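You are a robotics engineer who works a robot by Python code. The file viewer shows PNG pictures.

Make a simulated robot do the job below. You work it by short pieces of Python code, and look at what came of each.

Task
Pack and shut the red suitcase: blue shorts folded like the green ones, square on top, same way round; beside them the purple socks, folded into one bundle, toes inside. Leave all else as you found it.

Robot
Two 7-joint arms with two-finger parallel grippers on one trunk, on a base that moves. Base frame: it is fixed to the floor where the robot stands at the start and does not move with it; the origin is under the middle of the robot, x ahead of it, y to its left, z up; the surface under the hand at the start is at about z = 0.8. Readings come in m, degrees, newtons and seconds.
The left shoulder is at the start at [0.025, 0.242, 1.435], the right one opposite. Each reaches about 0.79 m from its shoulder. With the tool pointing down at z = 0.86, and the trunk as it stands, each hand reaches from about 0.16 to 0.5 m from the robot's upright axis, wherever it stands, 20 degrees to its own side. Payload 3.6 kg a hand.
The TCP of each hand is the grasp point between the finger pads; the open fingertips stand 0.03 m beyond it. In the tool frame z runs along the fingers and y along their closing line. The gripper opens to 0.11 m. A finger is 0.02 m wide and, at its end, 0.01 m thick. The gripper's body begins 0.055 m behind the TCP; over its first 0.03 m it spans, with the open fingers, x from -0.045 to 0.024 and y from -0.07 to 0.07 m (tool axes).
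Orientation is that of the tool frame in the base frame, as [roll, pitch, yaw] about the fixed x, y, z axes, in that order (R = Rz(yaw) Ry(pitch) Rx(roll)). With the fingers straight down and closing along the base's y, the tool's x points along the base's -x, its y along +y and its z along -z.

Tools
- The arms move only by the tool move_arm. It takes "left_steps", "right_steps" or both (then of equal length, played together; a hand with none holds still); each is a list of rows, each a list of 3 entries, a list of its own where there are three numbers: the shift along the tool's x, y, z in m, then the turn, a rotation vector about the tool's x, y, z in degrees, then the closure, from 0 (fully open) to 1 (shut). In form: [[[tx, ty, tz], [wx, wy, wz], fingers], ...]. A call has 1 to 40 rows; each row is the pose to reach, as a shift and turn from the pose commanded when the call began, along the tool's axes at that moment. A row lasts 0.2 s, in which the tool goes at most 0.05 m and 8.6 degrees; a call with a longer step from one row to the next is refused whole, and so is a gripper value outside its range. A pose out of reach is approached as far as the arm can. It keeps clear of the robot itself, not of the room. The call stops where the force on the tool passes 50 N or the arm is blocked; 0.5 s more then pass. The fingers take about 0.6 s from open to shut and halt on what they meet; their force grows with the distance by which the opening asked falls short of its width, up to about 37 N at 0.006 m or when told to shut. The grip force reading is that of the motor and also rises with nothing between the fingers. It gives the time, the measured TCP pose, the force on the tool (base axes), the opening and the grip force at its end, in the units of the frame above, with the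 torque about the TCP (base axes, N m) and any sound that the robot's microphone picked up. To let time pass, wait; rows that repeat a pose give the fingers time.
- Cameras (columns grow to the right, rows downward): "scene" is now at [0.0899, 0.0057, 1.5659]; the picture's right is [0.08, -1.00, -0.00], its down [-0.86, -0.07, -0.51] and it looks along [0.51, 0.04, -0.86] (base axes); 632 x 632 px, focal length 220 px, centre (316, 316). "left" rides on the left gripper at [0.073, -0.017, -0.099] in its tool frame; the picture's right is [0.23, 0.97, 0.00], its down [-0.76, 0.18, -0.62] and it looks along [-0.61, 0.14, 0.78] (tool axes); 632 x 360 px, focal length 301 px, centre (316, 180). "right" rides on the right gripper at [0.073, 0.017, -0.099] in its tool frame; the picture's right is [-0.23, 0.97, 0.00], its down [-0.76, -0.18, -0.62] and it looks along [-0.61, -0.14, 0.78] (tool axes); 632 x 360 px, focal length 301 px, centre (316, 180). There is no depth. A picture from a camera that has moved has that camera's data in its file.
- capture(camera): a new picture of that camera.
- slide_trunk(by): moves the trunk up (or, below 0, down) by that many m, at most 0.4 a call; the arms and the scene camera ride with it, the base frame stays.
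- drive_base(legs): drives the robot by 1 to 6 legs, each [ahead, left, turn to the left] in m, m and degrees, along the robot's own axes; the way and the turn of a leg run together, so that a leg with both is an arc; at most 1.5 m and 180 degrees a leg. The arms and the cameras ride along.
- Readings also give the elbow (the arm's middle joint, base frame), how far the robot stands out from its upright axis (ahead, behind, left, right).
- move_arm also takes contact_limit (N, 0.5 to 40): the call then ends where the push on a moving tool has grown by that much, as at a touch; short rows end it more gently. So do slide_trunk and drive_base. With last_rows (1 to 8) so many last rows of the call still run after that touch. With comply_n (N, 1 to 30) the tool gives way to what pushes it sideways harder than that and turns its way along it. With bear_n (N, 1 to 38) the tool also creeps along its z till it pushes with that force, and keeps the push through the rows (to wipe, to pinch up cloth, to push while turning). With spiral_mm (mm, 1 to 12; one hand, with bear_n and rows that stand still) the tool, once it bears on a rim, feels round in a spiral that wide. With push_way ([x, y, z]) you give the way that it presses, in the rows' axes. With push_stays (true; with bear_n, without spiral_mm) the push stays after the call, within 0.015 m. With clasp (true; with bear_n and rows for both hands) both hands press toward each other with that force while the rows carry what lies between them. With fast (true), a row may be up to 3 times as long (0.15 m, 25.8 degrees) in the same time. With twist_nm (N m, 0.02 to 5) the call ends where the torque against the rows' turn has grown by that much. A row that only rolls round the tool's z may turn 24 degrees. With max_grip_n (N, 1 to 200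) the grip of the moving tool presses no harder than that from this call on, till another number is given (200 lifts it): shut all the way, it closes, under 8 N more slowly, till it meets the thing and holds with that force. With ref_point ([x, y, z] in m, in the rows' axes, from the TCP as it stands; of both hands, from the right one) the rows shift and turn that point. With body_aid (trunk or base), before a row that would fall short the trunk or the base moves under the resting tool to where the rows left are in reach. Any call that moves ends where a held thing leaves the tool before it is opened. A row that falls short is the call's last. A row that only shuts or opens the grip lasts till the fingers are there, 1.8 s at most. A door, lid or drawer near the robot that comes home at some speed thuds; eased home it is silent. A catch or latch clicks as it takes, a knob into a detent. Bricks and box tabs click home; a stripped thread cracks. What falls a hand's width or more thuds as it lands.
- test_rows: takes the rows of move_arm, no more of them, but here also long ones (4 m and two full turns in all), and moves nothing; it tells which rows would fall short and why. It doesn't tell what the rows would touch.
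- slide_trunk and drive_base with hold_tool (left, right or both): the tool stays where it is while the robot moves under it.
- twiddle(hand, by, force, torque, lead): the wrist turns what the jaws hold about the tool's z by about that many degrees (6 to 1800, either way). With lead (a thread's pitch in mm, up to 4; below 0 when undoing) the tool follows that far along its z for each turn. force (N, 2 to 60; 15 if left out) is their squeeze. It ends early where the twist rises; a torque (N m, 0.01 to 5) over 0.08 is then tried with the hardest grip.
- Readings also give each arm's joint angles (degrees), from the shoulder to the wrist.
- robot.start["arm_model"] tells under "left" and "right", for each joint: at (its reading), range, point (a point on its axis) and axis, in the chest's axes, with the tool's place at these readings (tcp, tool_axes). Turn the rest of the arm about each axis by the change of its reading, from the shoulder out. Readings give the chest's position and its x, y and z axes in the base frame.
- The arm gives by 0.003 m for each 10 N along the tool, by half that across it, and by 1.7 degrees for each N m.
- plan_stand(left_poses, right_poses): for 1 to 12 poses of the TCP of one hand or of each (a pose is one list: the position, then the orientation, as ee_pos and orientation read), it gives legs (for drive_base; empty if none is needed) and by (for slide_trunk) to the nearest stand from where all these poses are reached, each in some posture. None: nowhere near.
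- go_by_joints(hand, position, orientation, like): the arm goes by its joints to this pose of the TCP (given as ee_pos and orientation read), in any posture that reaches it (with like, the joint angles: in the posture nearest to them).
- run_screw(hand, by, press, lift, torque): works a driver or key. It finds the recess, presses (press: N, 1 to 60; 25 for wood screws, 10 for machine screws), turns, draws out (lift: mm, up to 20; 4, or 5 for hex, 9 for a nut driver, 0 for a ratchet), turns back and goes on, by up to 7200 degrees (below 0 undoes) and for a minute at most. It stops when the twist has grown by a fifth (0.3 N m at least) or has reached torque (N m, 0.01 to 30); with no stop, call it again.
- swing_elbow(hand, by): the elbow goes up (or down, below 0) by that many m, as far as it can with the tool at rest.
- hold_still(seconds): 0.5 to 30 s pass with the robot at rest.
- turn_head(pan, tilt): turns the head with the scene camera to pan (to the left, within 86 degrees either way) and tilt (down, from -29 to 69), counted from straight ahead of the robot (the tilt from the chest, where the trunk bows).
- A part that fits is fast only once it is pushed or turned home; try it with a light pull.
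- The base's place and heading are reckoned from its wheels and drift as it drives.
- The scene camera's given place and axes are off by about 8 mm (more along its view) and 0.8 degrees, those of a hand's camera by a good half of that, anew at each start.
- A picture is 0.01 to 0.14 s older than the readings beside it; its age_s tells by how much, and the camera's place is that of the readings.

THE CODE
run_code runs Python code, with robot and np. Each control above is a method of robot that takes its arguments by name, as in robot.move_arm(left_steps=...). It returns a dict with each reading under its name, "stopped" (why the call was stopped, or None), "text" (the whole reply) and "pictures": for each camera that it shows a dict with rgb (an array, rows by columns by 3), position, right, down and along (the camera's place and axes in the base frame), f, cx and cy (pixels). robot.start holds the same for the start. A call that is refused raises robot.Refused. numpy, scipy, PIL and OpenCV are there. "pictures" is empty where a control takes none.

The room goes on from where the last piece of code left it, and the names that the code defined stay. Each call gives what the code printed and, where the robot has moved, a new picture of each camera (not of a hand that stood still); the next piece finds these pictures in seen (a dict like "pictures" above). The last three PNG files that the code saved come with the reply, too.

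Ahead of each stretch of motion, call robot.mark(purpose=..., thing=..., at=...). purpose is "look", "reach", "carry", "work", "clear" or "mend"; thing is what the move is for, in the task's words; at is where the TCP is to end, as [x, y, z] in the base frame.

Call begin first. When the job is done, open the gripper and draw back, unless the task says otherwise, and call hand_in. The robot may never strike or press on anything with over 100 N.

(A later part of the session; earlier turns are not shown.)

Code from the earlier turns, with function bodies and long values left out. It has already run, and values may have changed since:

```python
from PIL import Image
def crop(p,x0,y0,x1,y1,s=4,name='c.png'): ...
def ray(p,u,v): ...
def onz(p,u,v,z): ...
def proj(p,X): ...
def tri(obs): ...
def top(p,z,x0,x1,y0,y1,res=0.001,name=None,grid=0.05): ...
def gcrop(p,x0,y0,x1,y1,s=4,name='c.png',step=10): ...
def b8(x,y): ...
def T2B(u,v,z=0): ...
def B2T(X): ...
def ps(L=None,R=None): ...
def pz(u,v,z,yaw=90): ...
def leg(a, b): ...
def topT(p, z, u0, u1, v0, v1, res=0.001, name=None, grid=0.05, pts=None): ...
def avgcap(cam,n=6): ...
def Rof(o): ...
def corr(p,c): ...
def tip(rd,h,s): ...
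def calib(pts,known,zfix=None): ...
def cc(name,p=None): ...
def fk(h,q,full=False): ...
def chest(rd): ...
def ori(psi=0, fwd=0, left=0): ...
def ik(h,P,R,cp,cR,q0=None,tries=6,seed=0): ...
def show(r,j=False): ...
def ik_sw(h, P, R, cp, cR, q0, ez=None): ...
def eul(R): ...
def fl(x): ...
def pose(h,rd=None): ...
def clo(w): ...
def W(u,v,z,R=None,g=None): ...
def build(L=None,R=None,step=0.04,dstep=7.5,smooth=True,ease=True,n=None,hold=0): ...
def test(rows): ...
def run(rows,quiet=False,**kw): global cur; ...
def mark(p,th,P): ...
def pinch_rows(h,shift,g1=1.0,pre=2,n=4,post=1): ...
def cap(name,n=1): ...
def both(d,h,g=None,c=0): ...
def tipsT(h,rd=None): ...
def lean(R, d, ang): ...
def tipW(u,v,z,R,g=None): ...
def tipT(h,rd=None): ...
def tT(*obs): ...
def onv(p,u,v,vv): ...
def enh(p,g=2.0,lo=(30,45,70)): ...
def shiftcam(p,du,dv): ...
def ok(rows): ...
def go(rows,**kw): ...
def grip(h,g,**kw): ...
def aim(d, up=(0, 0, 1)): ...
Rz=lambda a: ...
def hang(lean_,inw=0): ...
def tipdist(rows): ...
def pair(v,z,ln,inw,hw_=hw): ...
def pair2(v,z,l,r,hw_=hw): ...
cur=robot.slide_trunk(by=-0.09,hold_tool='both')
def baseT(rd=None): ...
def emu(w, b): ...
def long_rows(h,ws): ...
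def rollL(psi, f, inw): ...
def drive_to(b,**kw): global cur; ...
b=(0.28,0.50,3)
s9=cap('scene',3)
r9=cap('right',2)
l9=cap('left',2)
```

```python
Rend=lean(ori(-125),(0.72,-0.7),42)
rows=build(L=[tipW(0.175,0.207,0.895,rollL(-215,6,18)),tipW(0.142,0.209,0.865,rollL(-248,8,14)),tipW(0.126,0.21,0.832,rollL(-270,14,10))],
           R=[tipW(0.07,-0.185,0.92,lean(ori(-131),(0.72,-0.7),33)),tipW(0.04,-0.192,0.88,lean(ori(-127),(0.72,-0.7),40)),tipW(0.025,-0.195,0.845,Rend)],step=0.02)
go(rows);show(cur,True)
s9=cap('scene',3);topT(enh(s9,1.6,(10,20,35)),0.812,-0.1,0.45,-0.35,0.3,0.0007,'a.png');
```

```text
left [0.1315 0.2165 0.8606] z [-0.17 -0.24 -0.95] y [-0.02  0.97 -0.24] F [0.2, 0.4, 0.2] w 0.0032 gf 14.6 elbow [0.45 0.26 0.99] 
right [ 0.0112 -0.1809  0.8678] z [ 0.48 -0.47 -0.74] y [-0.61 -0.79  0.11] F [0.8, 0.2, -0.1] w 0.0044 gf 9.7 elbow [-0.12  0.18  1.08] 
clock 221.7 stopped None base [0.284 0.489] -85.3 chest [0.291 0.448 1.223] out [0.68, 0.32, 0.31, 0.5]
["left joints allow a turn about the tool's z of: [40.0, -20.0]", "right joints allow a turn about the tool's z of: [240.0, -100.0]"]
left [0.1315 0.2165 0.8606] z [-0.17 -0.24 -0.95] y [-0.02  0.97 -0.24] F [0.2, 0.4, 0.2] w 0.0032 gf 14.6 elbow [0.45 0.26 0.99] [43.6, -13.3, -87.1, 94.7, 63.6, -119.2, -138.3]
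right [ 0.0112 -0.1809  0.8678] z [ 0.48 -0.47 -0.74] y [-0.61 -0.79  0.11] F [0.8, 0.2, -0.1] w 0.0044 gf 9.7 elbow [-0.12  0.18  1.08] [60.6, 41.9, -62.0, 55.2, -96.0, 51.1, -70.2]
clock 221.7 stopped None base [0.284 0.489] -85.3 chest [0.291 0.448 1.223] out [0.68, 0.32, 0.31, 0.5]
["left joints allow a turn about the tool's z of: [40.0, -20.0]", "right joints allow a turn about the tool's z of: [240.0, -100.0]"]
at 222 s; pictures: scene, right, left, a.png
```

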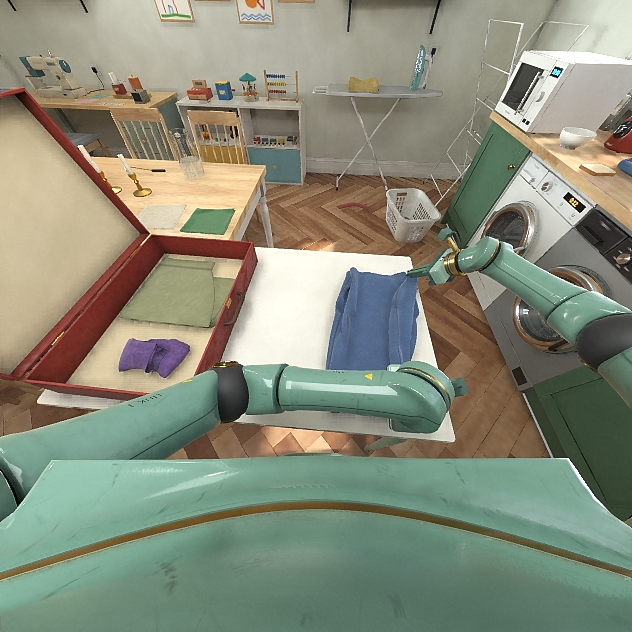

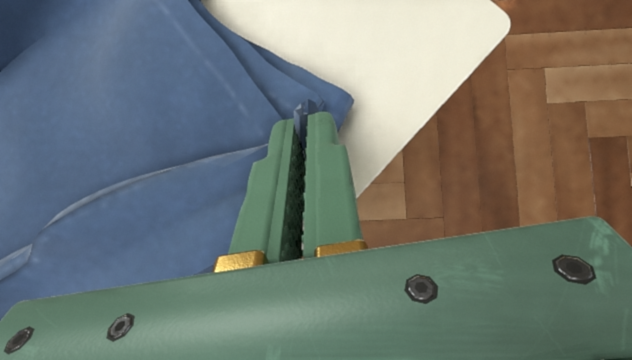

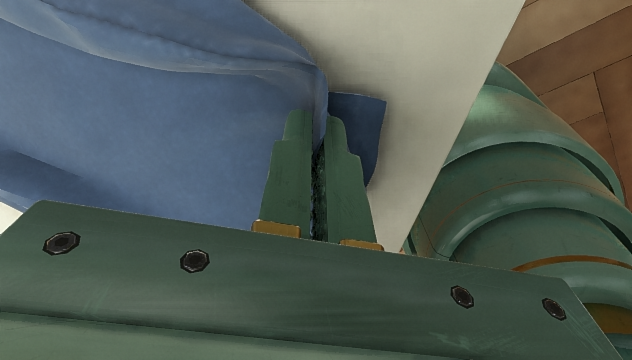

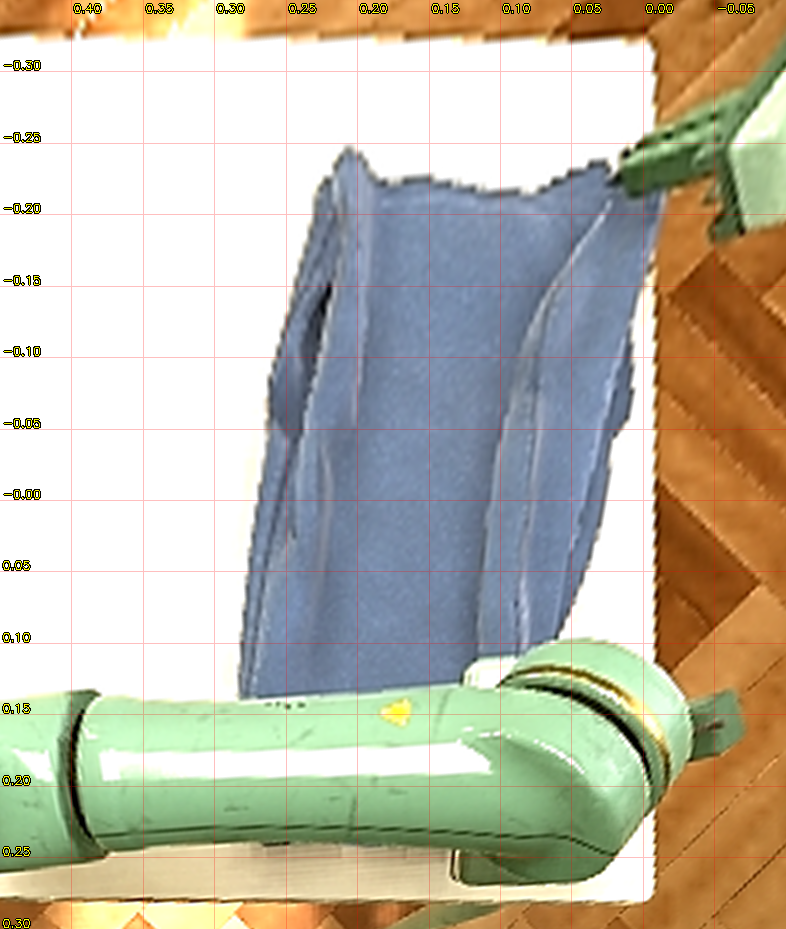

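```python
RL=pose('left')[1];RR=pose('right')[1]
mark("clear","blue shorts",T2B(0.2,0.2,0.93))
rows=build(L=[tipW(0.124,0.208,0.822,RL)],R=[tipW(0.033,-0.195,0.835,RR)],n=2,ease=False)
rows['left_steps'].append(rows['left_steps'][-1][:2]+[clo(0.022)]);rows['right_steps'].append(rows['right_steps'][-1][:2]+[clo(0.035)])
go(rows,quiet=True)
rows=build(L=[tipW(0.126,0.238,0.835,rollL(-268,10,10)),tipW(0.15,0.238,0.885,rollL(-245,2,16)),tipW(0.29,0.19,0.91,rollL(-95,2,16),clo(0.055))],
           R=[tipW(0.012,-0.18,0.865,RR),tipW(0.01,-0.10,0.92,lean(ori(-150),(0.72,-0.7),28)),tipW(0.085,0.16,0.91,ori(-265,2,16),clo(0.055))],step=0.035,dstep=8)
test(rows)
```

```text
[25, 25] every row is in reach
at 227 s; pictures: scene, right, left
```

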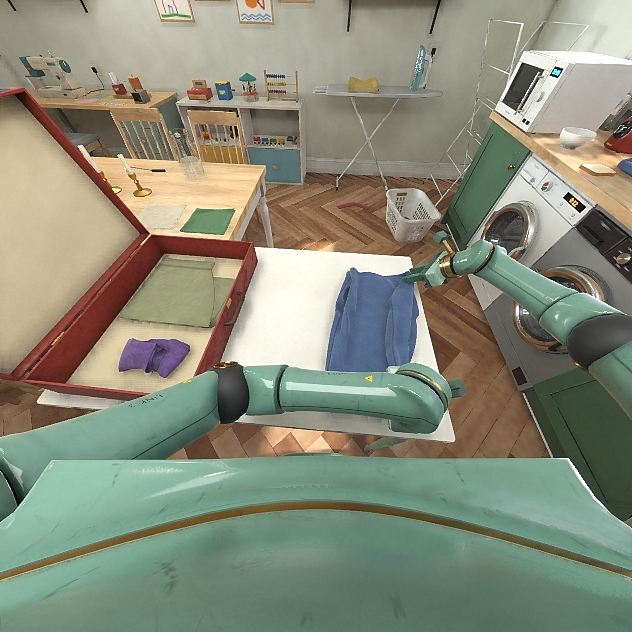

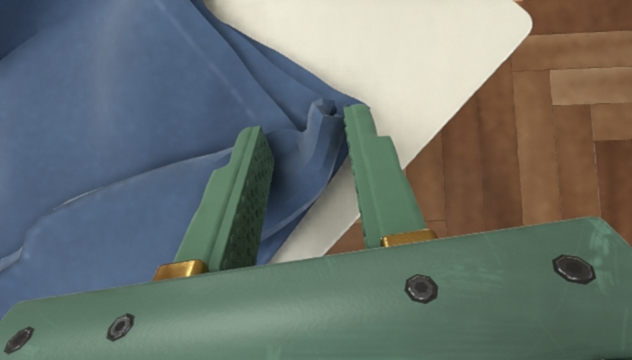

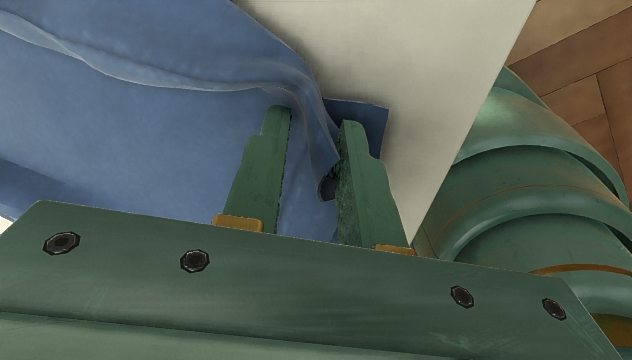

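```python
r=go(rows)
print(tipT('left'),tipT('right'),baseT())
print(cur['text'][:1500])
```

```text
left [0.2981 0.1917 0.939 ] z [-0.27 -0.03 -0.96] y [-0.08 -1.    0.06] F [0.1, 0.6, 0.2] w 0.0552 gf 0.2 elbow [0.6  0.25 0.99] 
right [0.0785 0.1608 0.9385] z [ 0.28 -0.04 -0.96] y [-0.08  1.   -0.06] F [-0.1, -0.5, 0.2] w 0.0534 gf 0.1 elbow [-0.23  0.3   1.14] 
clock 233.1 stopped None base [0.284 0.489] -85.3 chest [0.291 0.448 1.223] out [0.36, 0.32, 0.37, 0.6]
["left joints allow a turn about the tool's z of: [220.0, -130.0]", "right joints allow a turn about the tool's z of: [80.0, -310.0]"]
[0.28988655 0.19070319 0.91017312] [0.08681101 0.15964328 0.90970469] [0.28410465 0.48938738 4.7       ]
clock: 233.1
left_ee_pos: [0.7364, 0.1702, 0.939]
left_orientation: [176.5, 15.7, -26.0]
left_force: [0.1, 0.6, 0.2]
left_wrist_torque: [-0.09, -0.01, 0.02]
left_grip_width: 0.0552
left_finger_force: 0.2
left_joint angles: [46.0, 14.8, -65.0, 126.2, 98.1, -132.3, 37.4]
left_elbow: [1.042, 0.116, 0.9901]
right_ee_pos: [0.5198, 0.2181, 0.9385]
right_orientation: [-176.4, 15.9, 164.8]
right_force: [-0.1, -0.5, 0.2]
right_wrist_torque: [0.05, -0.02, 0.02]
right_grip_width: 0.0534
right_finger_force: 0.1
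right_joint angles: [47.9, 73.0, -61.4, 139.8, -133.4, 85.7, 127.9]
right_elbow: [0.2782, 0.457, 1.1428]
left joints allow a turn about the tool's z of: [220.0, -130.0]
right joints allow a turn about the tool's z of: [80.0, -310.0]
trunk travel left (down, up): [-0.336, 0.427]
robot x, y, heading: [0.8275, 0.4539, -105.8]
stands out: [0.36, 0.32, 0.37, 0.6]
chest position: [0.8193, 0.4124, 1.2232]
chest axes: [[-0.2727, -0.9549, -0.1172], [0.9616, -0.2746, 0.0001], [-0.0323, -0.1126, 0.9931]]
head pan, tilt: [0.0, 54.9]
at 233 s; pictures: scene, right, left
```

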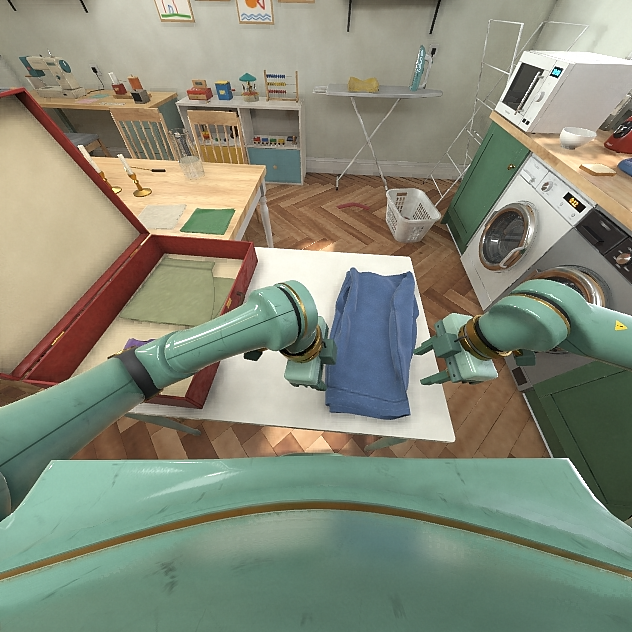

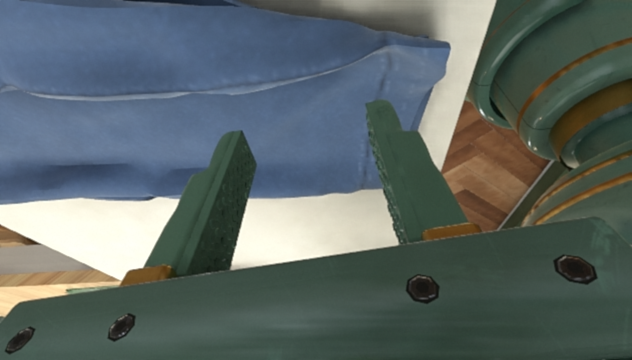

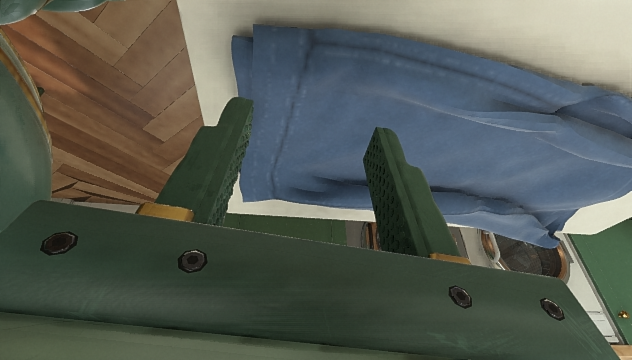

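```python
ps=cap('scene',6); pl=cap('left',4); pr=cap('right',4)
topT(ps,0.808,-0.05,0.40,-0.30,0.32,name='a.png')
```

```text
at 233 s; pictures: a.png
```

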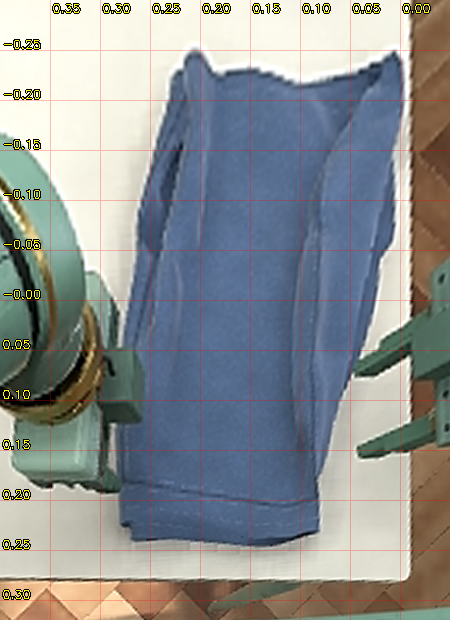

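```python
a=topT(pl,0.810,0.03,0.36,0.0,0.30,res=0.0005)
b=topT(pr,0.810,0.03,0.36,0.0,0.30,res=0.0005)
Image.fromarray(np.hstack([a,b])).save('a.png')
gcrop(ps,300,250,440,440,6,'b.png')
im=np.vstack([pl['rgb'],pr['rgb']]);Image.fromarray(im).resize((1264,1440),Image.BICUBIC).save('c.png')
```

```text
at 233 s; pictures: a.png, b.png, c.png
```

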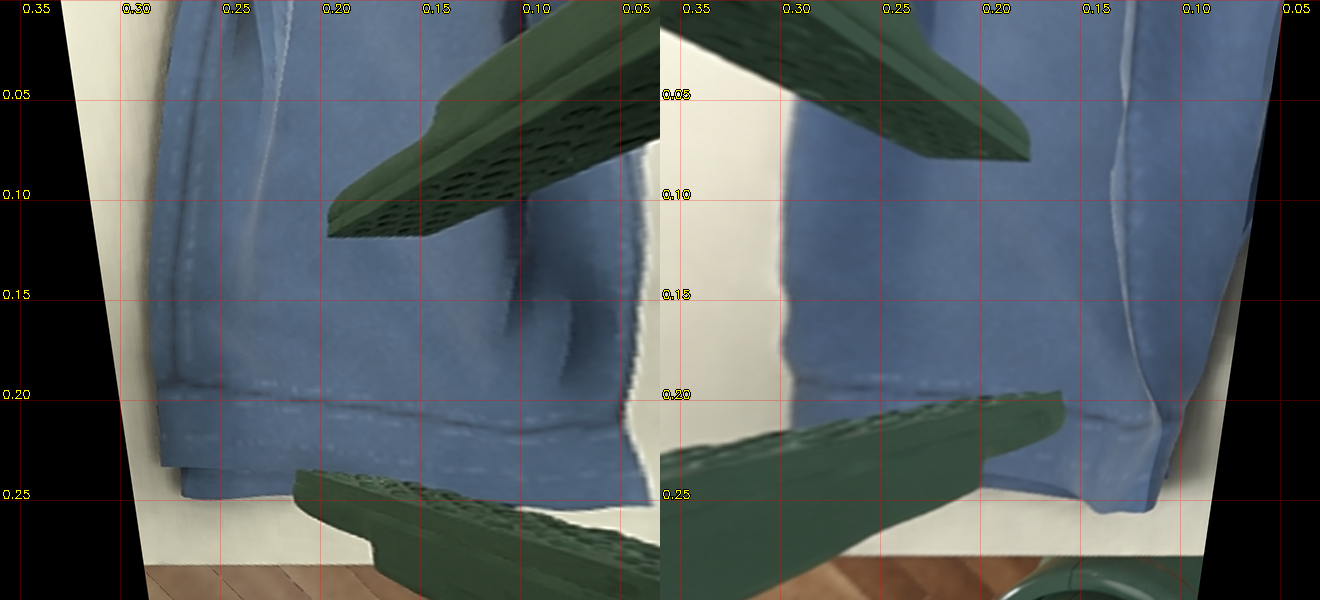

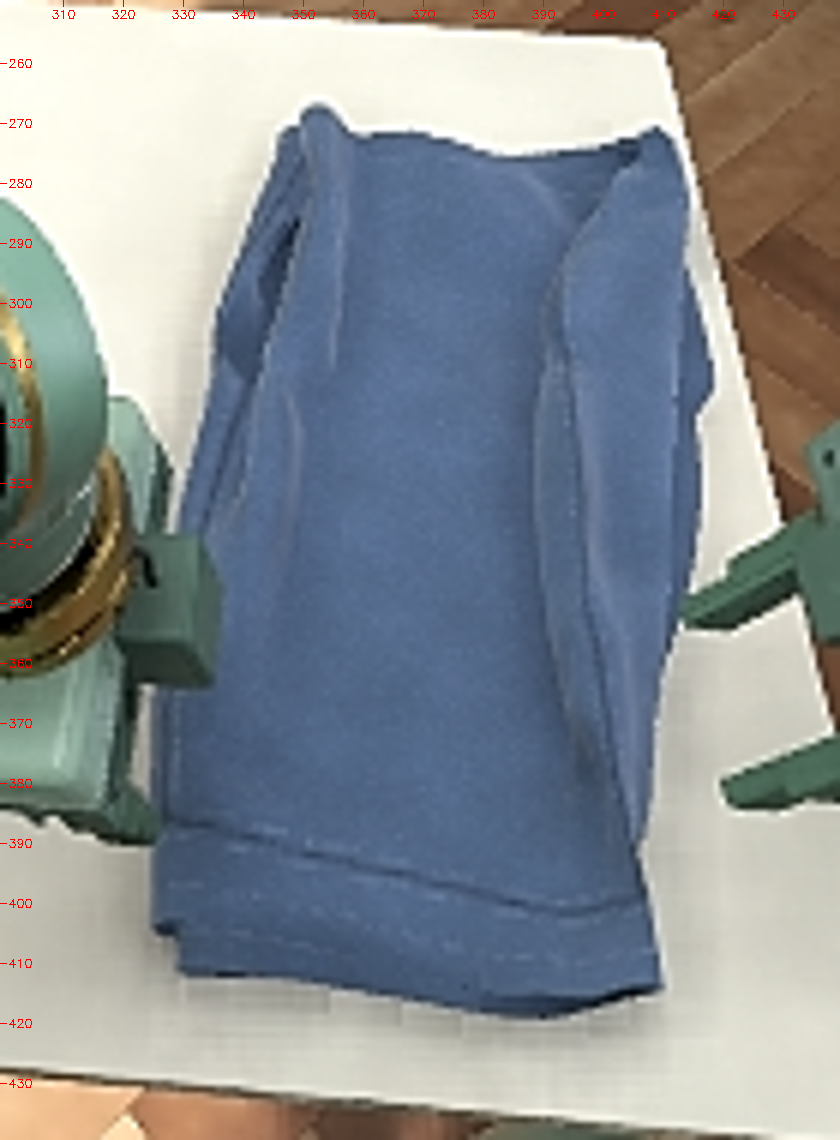

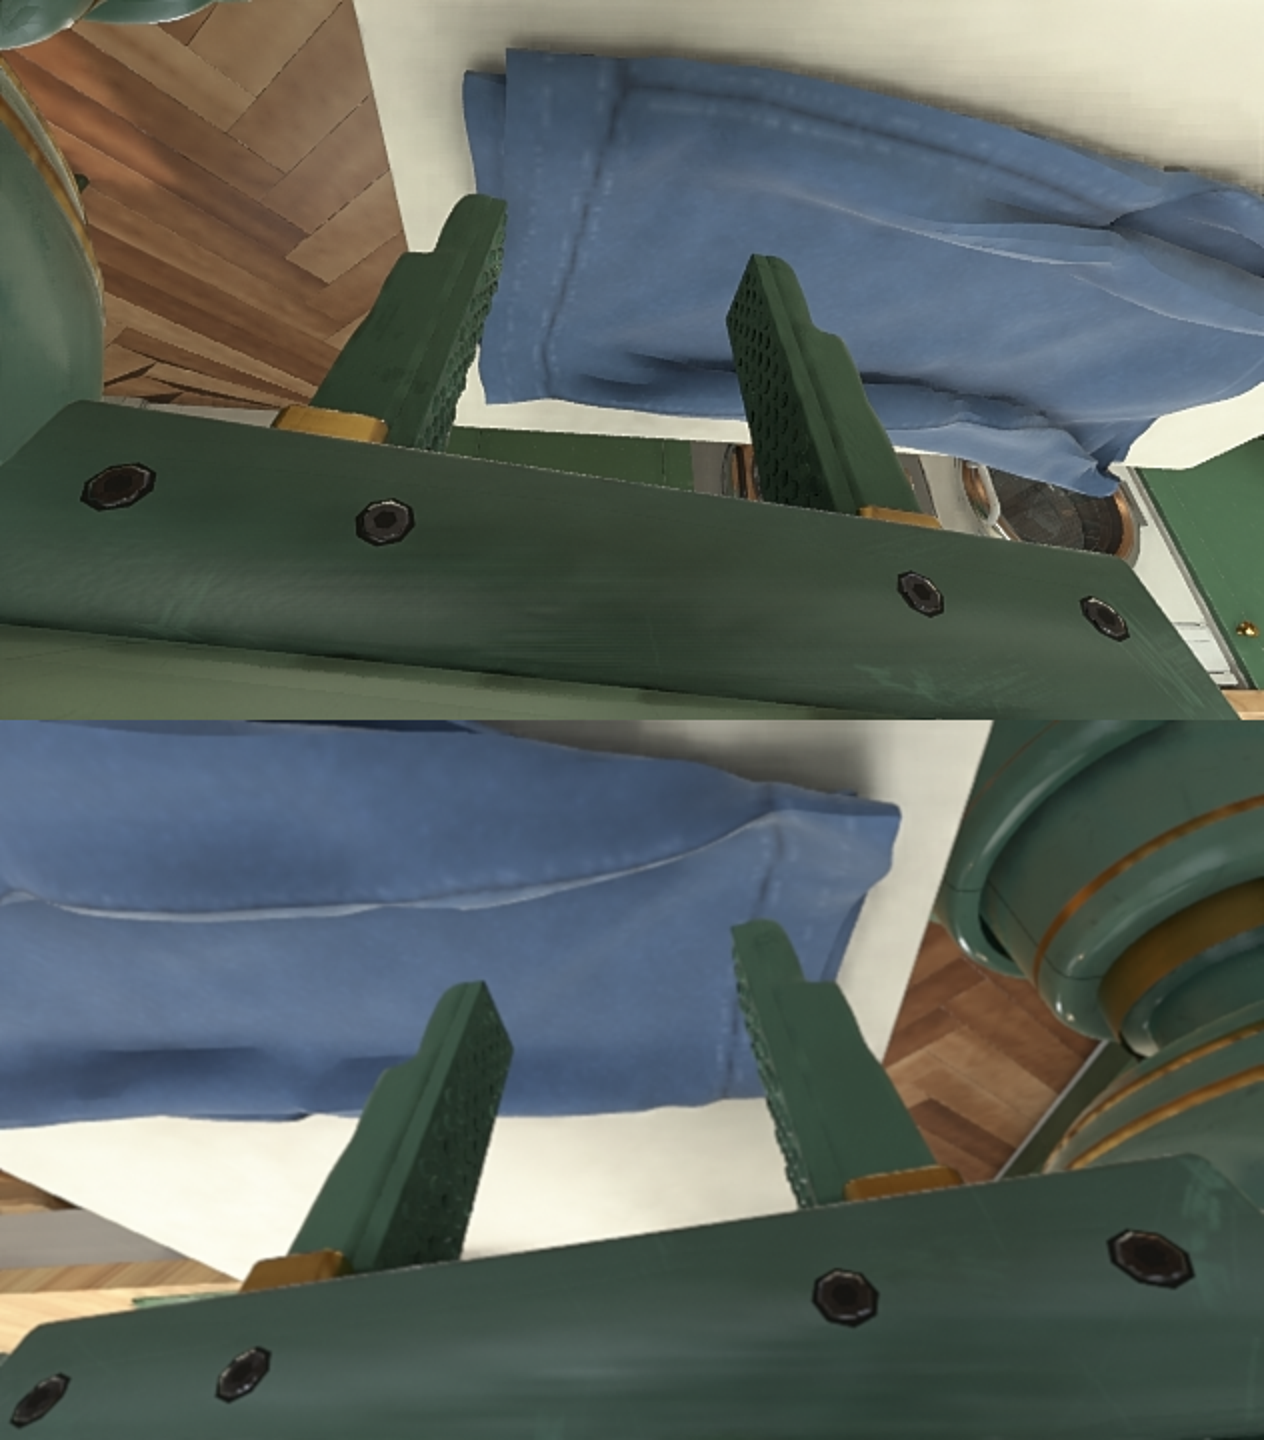

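```python
def curve_tri(pa,ptsA,pb,curveB,zs=np.arange(0.795,0.88,0.0005)):
    C=np.array(curveB,float);t=np.linspace(0,1,50)[:,None]
    D=np.vstack([C[i]*(1-t)+C[i+1]*t for i in range(len(C)-1)])
    out=[]
    for a in ptsA:
        P=np.array([onz(pa,a[0],a[1],z) for z in zs]);q=proj(pb,P)
        d=np.linalg.norm(q[:,None]-D[None],axis=2).min(1);i=d.argmin()
        out.append(np.r_[B2T(P[i]),d[i]].round(3))
    return np.array(out)
sc=lambda L:[(300+x/6-0.5,250+y/6-0.5) for x,y in L]
edgeS=sc([(660,135),(610,190),(565,280),(540,370),(535,450),(540,560),(555,680),(580,760),(625,830)])
seamS=sc([(610,190),(563,290),(565,370),(580,500),(595,650),(625,800),(638,860)])
edgeR=[(2.5,88.5),(50,97),(150,98),(250,90),(325,75),(385,47.5)]
print(curve_tri(pr,edgeR,ps,edgeS));print(curve_tri(pr,edgeR,ps,seamS))
print(B2T(np.array(ps['position'])),B2T(np.array(pr['position'])),B2T(np.array(pl['position'])))
# band corner of upper half
print(tT((ps,300+662/6-.5,250+988/6-.5),(pr,449.5,(805-720)/2),(pl,243,201)))
Image.fromarray(enh(pr,2.0,40) if isinstance(enh(pr,2.0,40),np.ndarray) else enh(pr,2.0,40)['rgb']).resize((1264,720),Image.BICUBIC).save('a.png')
e=enh(ps,2.0,40); e=e if isinstance(e,dict) else dict(ps,rgb=e)
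gcrop(e,310,255,430,430,7,'b.png')
```

```text
[[ 0.094 -0.074  0.824  0.031]
 [ 0.104 -0.042  0.827  0.048]
 [ 0.114  0.034  0.83   0.181]
 [ 0.116  0.111  0.832  0.129]
 [ 0.106  0.167  0.839  0.035]
 [ 0.093  0.205  0.838 11.95 ]]
[[ 0.09  -0.065  0.831  0.028]
 [ 0.096 -0.027  0.84   0.124]
 [ 0.101  0.048  0.848  0.062]
 [ 0.104  0.117  0.849  0.203]
 [ 0.101  0.167  0.847  0.174]
 [ 0.093  0.205  0.839  6.506]]
[0.29872477 0.34861402 1.35638808] [-0.01609766  0.17725302  1.01088182] [0.3937043  0.20403551 1.01938644]
(array([0.094, 0.242, 0.843]), np.float64(3.2))
at 233 s; pictures: a.png, b.png
```

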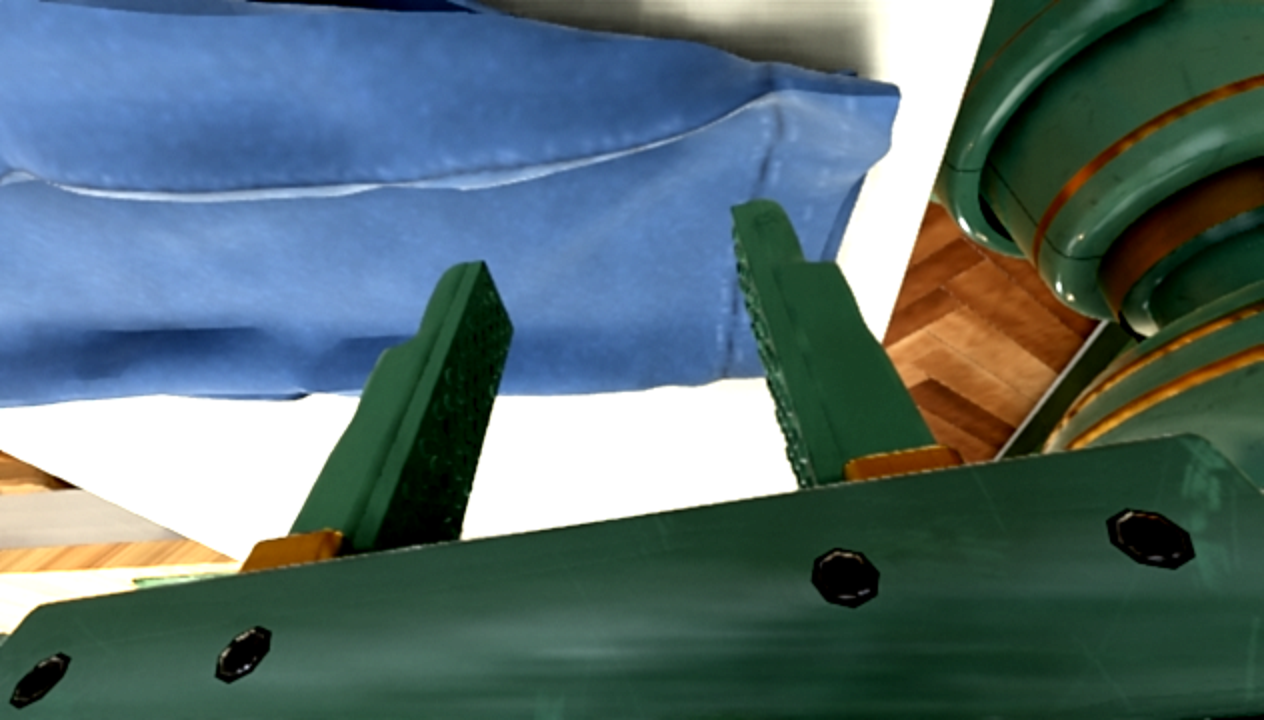

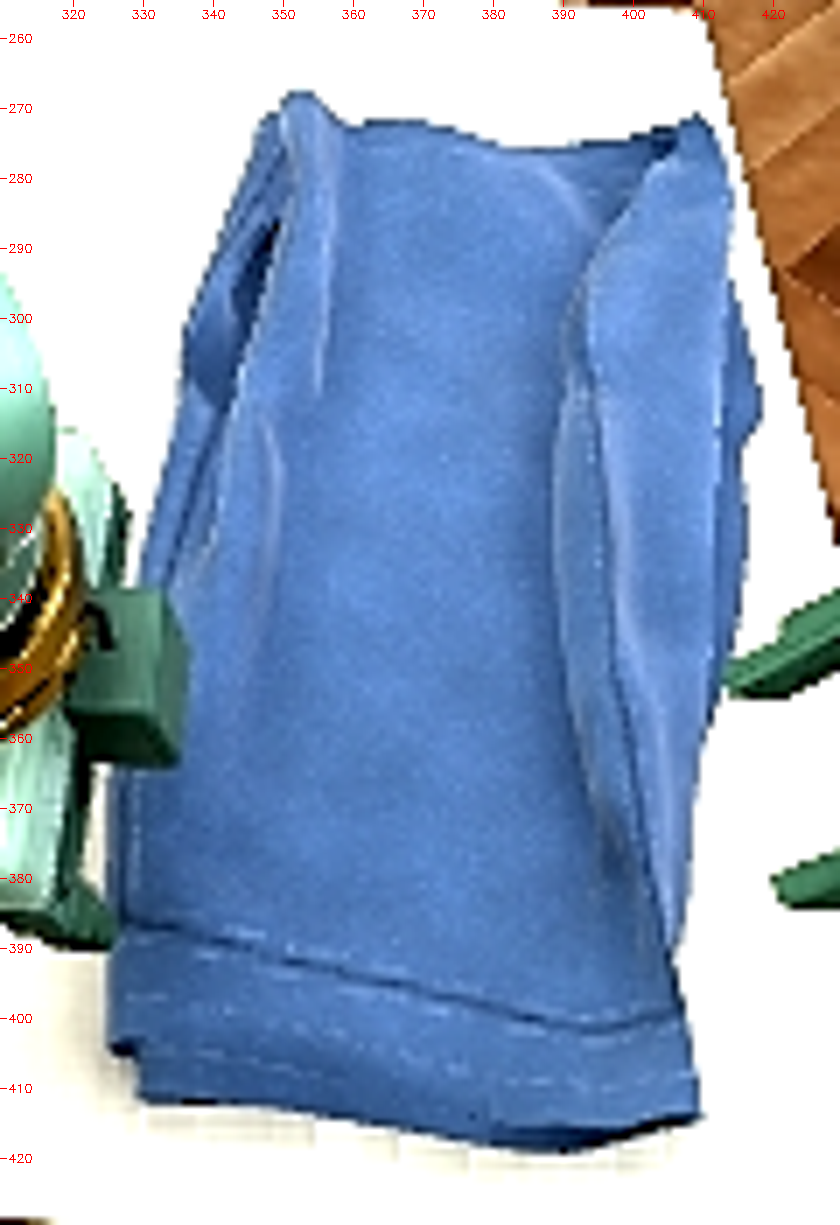

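```python
wsR=[tipW(0.15,0.02,0.86,ori(-270,0,5),0),tipW(0.145,0.01,0.823,ori(-270,0,0),0),tipW(0.0,0.0,0.825,ori(-270,0,-5),0),tipW(0.0,0.03,0.88,ori(-270,0,0),0),
     tipW(0.11,0.225,0.88,ori(-270,6,10),0.5),tipW(0.11,0.225,0.803,ori(-270,6,5),0.5),tipW(0.11,0.22,1.08,ori(-270,10,20),1),tipW(0.11,0.0,0.95,ori(-270,15,10),1),tipW(0.11,-0.1,0.83,ori(-270,15,10),1)]
wsL=[tipW(0.275,0.22,0.88,ori(-90,6,-10),0.5)]*5+[tipW(0.275,0.22,0.803,ori(-90,6,-5),0.5),tipW(0.275,0.22,1.08,ori(-90,10,-20),1),tipW(0.275,0.0,0.95,ori(-90,15,-10),1),tipW(0.275,-0.1,0.83,ori(-90,15,-10),1)]
t=robot.test_rows(right_steps=long_rows('right',wsR));print(t['text'][:1500])
t=robot.test_rows(left_steps=long_rows('left',wsL));print(t['text'][:1500])
```

```text
right hand would fall short: row 5, 6, 7, 8 (row 5: joint 4 at its end (1 is at the shoulder); short by 0.05 m and 2.0 degrees; another posture of the arm reaches the last pose; with body_aid the robot looks for a place from which the rows are in reach)
left hand would fall short: row 7 (row 7: the arm would meet the robot's body; short by 0.112 m and 6.0 degrees; another posture of the arm reaches the last pose; with body_aid the robot looks for a place from which the rows are in reach)
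at 233 s; pictures: scene
```

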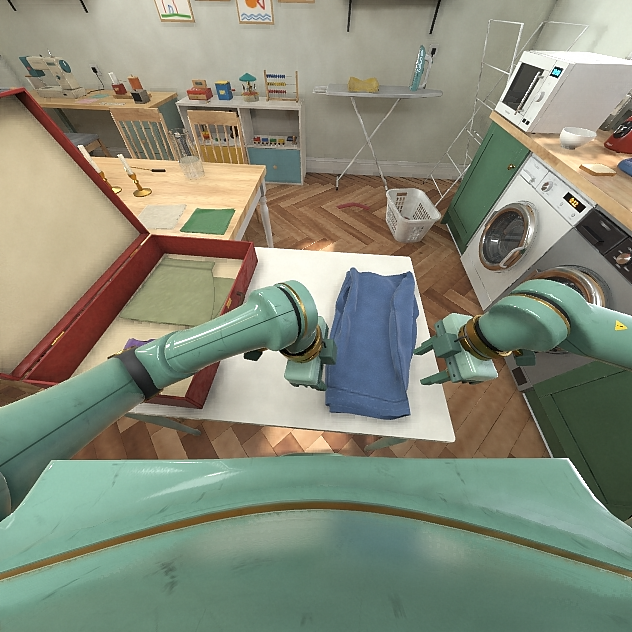

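```python
wsR=[tipW(0.135,0.04,0.875,ori(-275,0,6),0),tipW(0.148,0.008,0.835,ori(-280,0,0),0),tipW(0.13,0.008,0.820,ori(-280,0,-3),0),tipW(0.06,0.02,0.820,ori(-280,0,-6),0),tipW(0.0,0.031,0.821,ori(-280,0,-8),0),tipW(-0.02,0.045,0.85,ori(-278,0,-4),0),tipW(0.0,0.09,0.90,ori(-272,0,8),0.3)]
rows=build(R=wsR,step=0.03)
test(rows)
mark('work','blue shorts: smooth the curled hip edge',wsR[-1][0])
r=go(rows)
ps=cap('scene',6);pr=cap('right',3)
topT(ps,0.812,-0.05,0.40,-0.30,0.32,name='a.png')
e=enh(ps,2.0,40); e=e if isinstance(e,dict) else dict(ps,rgb=e)
gcrop(e,310,255,440,430,7,'b.png')
```

```text
[16] every row is in reach
left [0.2981 0.1912 0.9385] z [-0.27 -0.04 -0.96] y [-0.08 -0.99  0.06] F [0.3, 0.6, 0.5] w 0.0552 gf 0.0 elbow [0.6  0.25 0.99] 
right [-0.0041  0.0903  0.9299] z [ 0.14 -0.   -0.99] y [0.03 1.   0.  ] F [0.2, -0.3, -0.1] w 0.077 gf 0.1 elbow [-0.23  0.29  1.17] 
clock 236.8 stopped None base [0.284 0.489] -85.3 chest [0.291 0.447 1.222] out [0.43, 0.32, 0.37, 0.6]
["right joints allow a turn about the tool's z of: [60.0, -290.0]"]
at 237 s; pictures: scene, right, a.png, b.png
```

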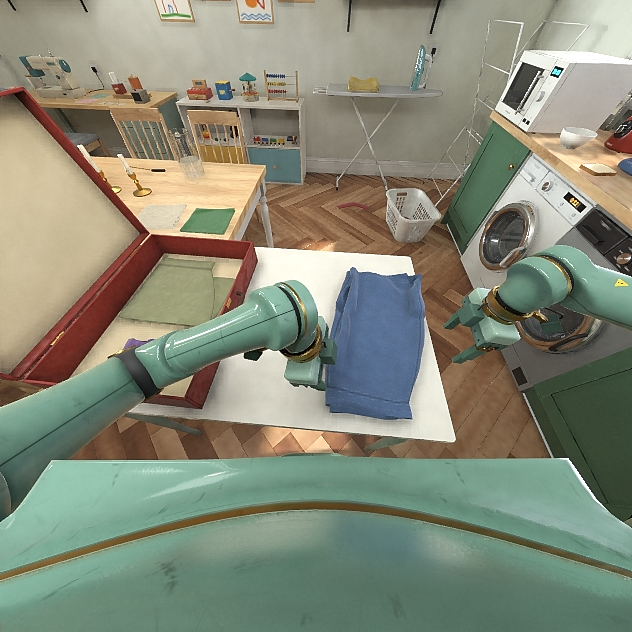

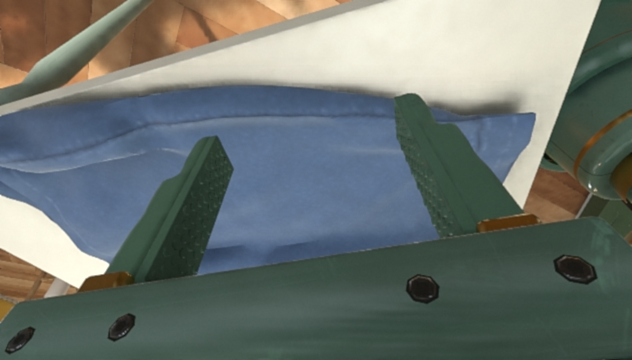

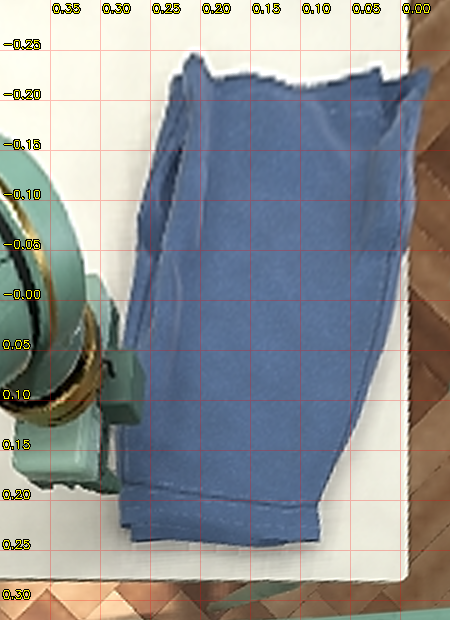

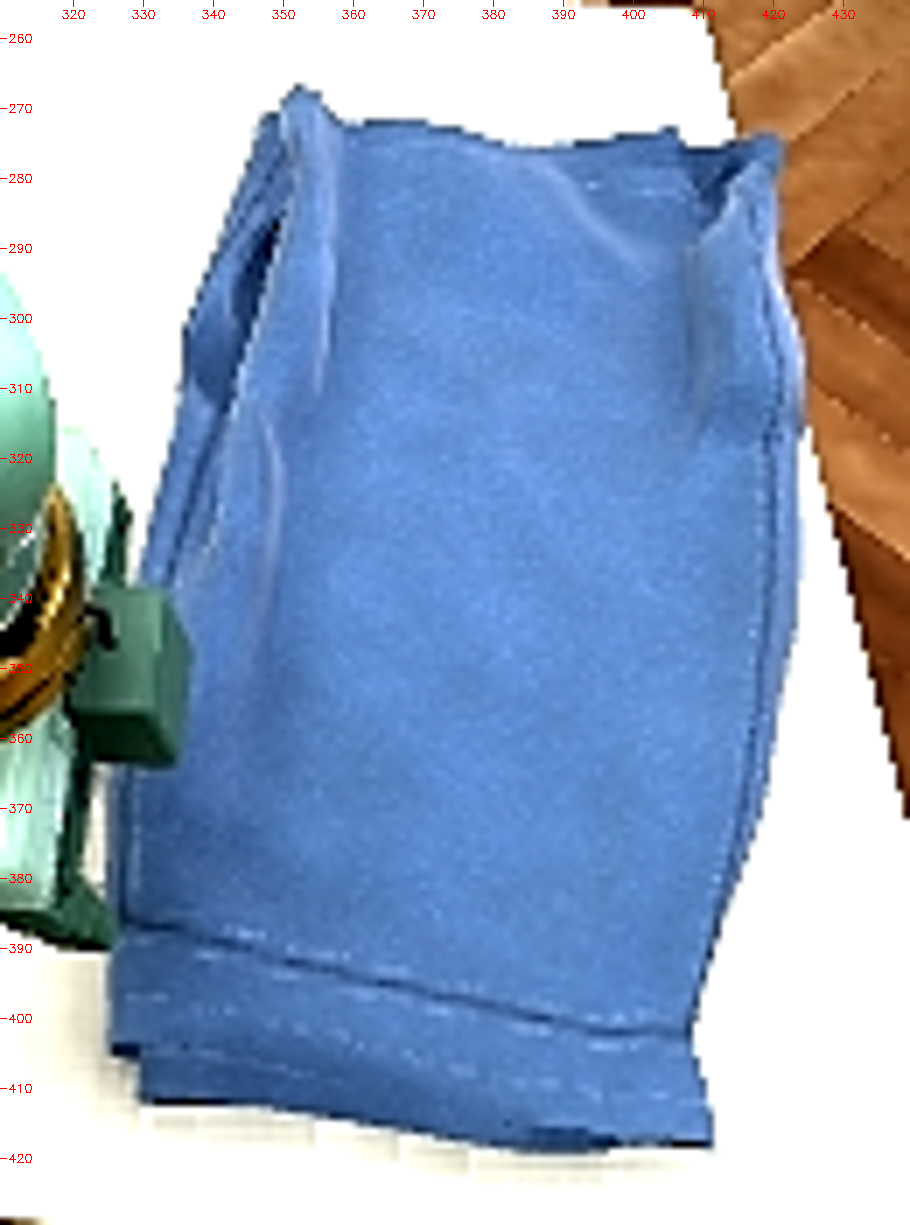

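```python
def seqs(inw=8):
    S=[(0.225,0.88,6,inw),(0.225,0.803,6,3),(0.22,0.95,6,inw),(0.23,1.06,6,15),(0.12,1.03,12,15),(0.02,0.92,18,10),(-0.06,0.825,22,8)]
    L=[tipW(0.27+0.004*i,v,z,ori(-90,f,-w),0.5) for i,(v,z,f,w) in enumerate(S)]
    R=[tipW(0.11+0.004*i,v,z,ori(-270,f,w),0.5) for i,(v,z,f,w) in enumerate(S)]
    return L,R
L,R=seqs()
for b in [(0.22,0.55,0),(0.22,0.57,0),(0.20,0.59,0),(0.25,0.57,0)]:
    t=robot.test_rows(left_steps=long_rows('left',[emu(w,b) for w in L]),right_steps=long_rows('right',[emu(w,b) for w in R]))
    print(b,t['text'][:600])
```

```text
(0.22, 0.55, 0) every row is in reach
(0.22, 0.57, 0) every row is in reach
(0.2, 0.59, 0) every row is in reach
(0.25, 0.57, 0) every row is in reach
at 237 s; pictures: scene
```

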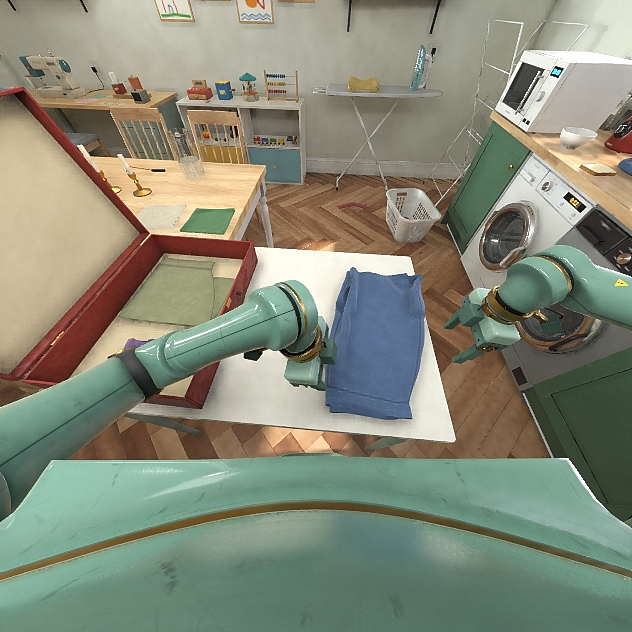

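```python
b=(0.24,0.555,0)
L3=[tipW(0.28,0.2,0.803,ori(-90,6,-3),0.5),tipW(0.28,0.15,1.0,ori(-90,8,-10),1),tipW(0.30,0.15,1.19,ori(-90,8,-25),1)]
R3=[tipW(0.04,0.2,0.803,ori(-270,6,3),0.5),tipW(0.04,0.15,1.0,ori(-270,8,10),1),tipW(0.06,0.15,1.19,ori(-270,8,25),1)]
t=robot.test_rows(left_steps=long_rows('left',[emu(w,b) for w in L+L3]),right_steps=long_rows('right',[emu(w,b) for w in R+R3]));print(t['text'][:600])
if 'every row is in reach' in t['text']:
    mark('reach','blue shorts: waistband',T2B(0.27,0.225,0.83))
    drive_to(b)
    print(tipT('left'),tipT('right'))
```

```text
every row is in reach
left [0.2275 0.2587 0.9391] z [-0.28 -0.01 -0.96] y [-0.17 -0.98  0.06] F [0.2, 0.7, 0.3] w 0.0552 gf 0.0 elbow [0.54 0.29 0.99] [46.2, 14.7, -65.0, 126.2, 98.3, -132.4, 37.5]
right [-0.0817  0.1836  0.9301] z [ 0.14 -0.01 -0.99] y [0.12 0.99 0.  ] F [0.1, -0.2, 0.4] w 0.077 gf 0.1 elbow [-0.29  0.4   1.17] [61.9, 74.7, -71.1, 121.8, -127.2, 90.7, 115.4]
clock 238.3 stopped None base [0.244 0.56 ] -90.1 chest [0.242 0.514 1.222] out [0.43, 0.31, 0.37, 0.61]
[ 0.24398137  0.55958112 -0.1       ]
[0.21921402 0.25828518 0.91027624] [-0.07762447  0.18323874  0.90037775]
at 238 s; pictures: scene, right, left
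```

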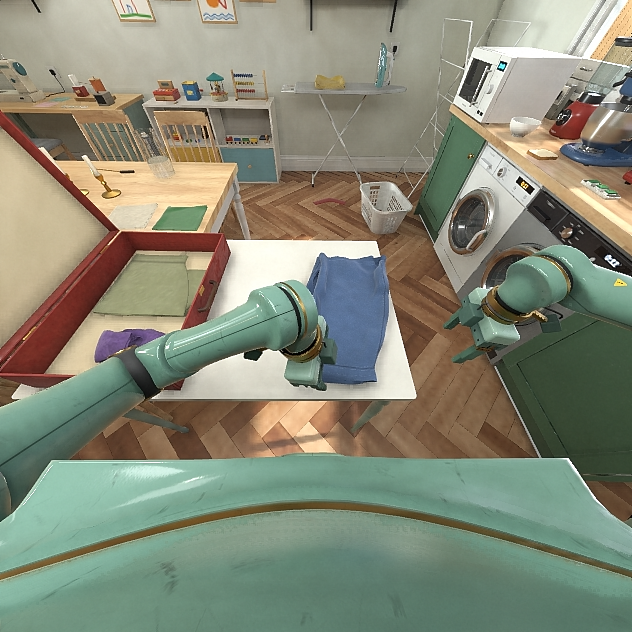

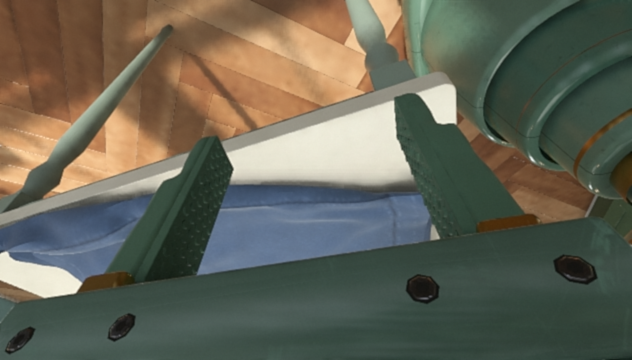

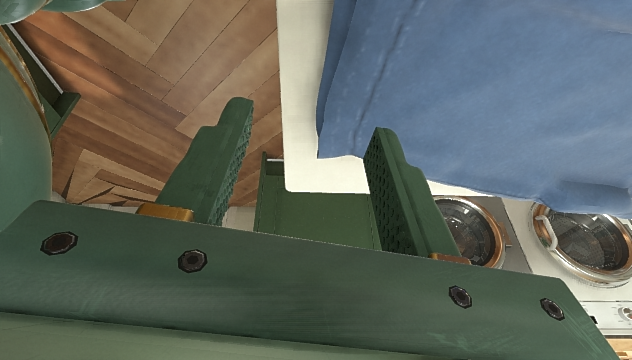

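```python
g=clo(0.062)
RL=ori(-90,6,-5);RR_=ori(-270,6,5)
rows=build(L=[tipW(0.262,0.232,0.885,ori(-92,5,-8),g),tipW(0.272,0.224,0.858,RL,g)],R=[tipW(0.05,0.222,0.895,ori(-271,5,6),g),tipW(0.112,0.228,0.865,RR_,g)],step=0.04)
r=go(rows)
ps=cap('scene',4); pl=cap('left',4); pr=cap('right',4)
a=topT(pl,0.806,0.15,0.36,0.12,0.30,res=0.0004,grid=0.02)
b_=topT(pr,0.806,0.02,0.23,0.12,0.30,res=0.0004,grid=0.02)
Image.fromarray(np.hstack([a,b_])).save('a.png')
im=np.vstack([pl['rgb'],pr['rgb']]);Image.fromarray(im).resize((1264,1440),Image.BICUBIC).save('c.png')
print(tipsT('left'),tipsT('right'))
```

```text
left [0.276  0.2266 0.8875] z [-0.09 -0.1  -0.99] y [ 0.   -0.99  0.1 ] F [0.1, 0.6, -0.3] w 0.0612 gf 0.1 elbow [0.56 0.3  0.99] 
right [0.1104 0.2308 0.8942] z [ 0.09 -0.1  -0.99] y [ 0.01  1.   -0.1 ] F [-0.1, -0.1, 0.4] w 0.0612 gf 0.0 elbow [-0.19  0.29  1.08] 
clock 240.2 stopped None base [0.244 0.559] -90.1 chest [0.243 0.513 1.222] out [0.38, 0.31, 0.39, 0.5]
["left joints allow a turn about the tool's z of: [210.0, -130.0]", "right joints allow a turn about the tool's z of: [30.0, -360.0]"]
[array([0.2634055 , 0.19317993, 0.86182056]), array([0.26342922, 0.18323249, 0.86284426]), array([0.2833227 , 0.19304088, 0.86000791]), array([0.28334642, 0.18309344, 0.8610316 ]), array([0.26326034, 0.25405824, 0.85555555]), array([0.26323662, 0.26400568, 0.85453185]), array([0.28317755, 0.25391919, 0.8537429 ]), array([0.28315383, 0.26386663, 0.8527192 ])] [array([0.12310582, 0.25828123, 0.86230587]), array([0.12315765, 0.26823203, 0.86131645]), array([0.10318204, 0.25821169, 0.86056275]), array([0.10323387, 0.26816248, 0.85957333]), array([0.12278863, 0.19738235, 0.8683611 ]), array([0.1227368 , 0.18743156, 0.86935052]), array([0.10286485, 0.19731281, 0.86661799]), array([0.10281303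, 0.18736201, 0.86760741])]
at 240 s; pictures: scene, right, left, a.png, c.png
```

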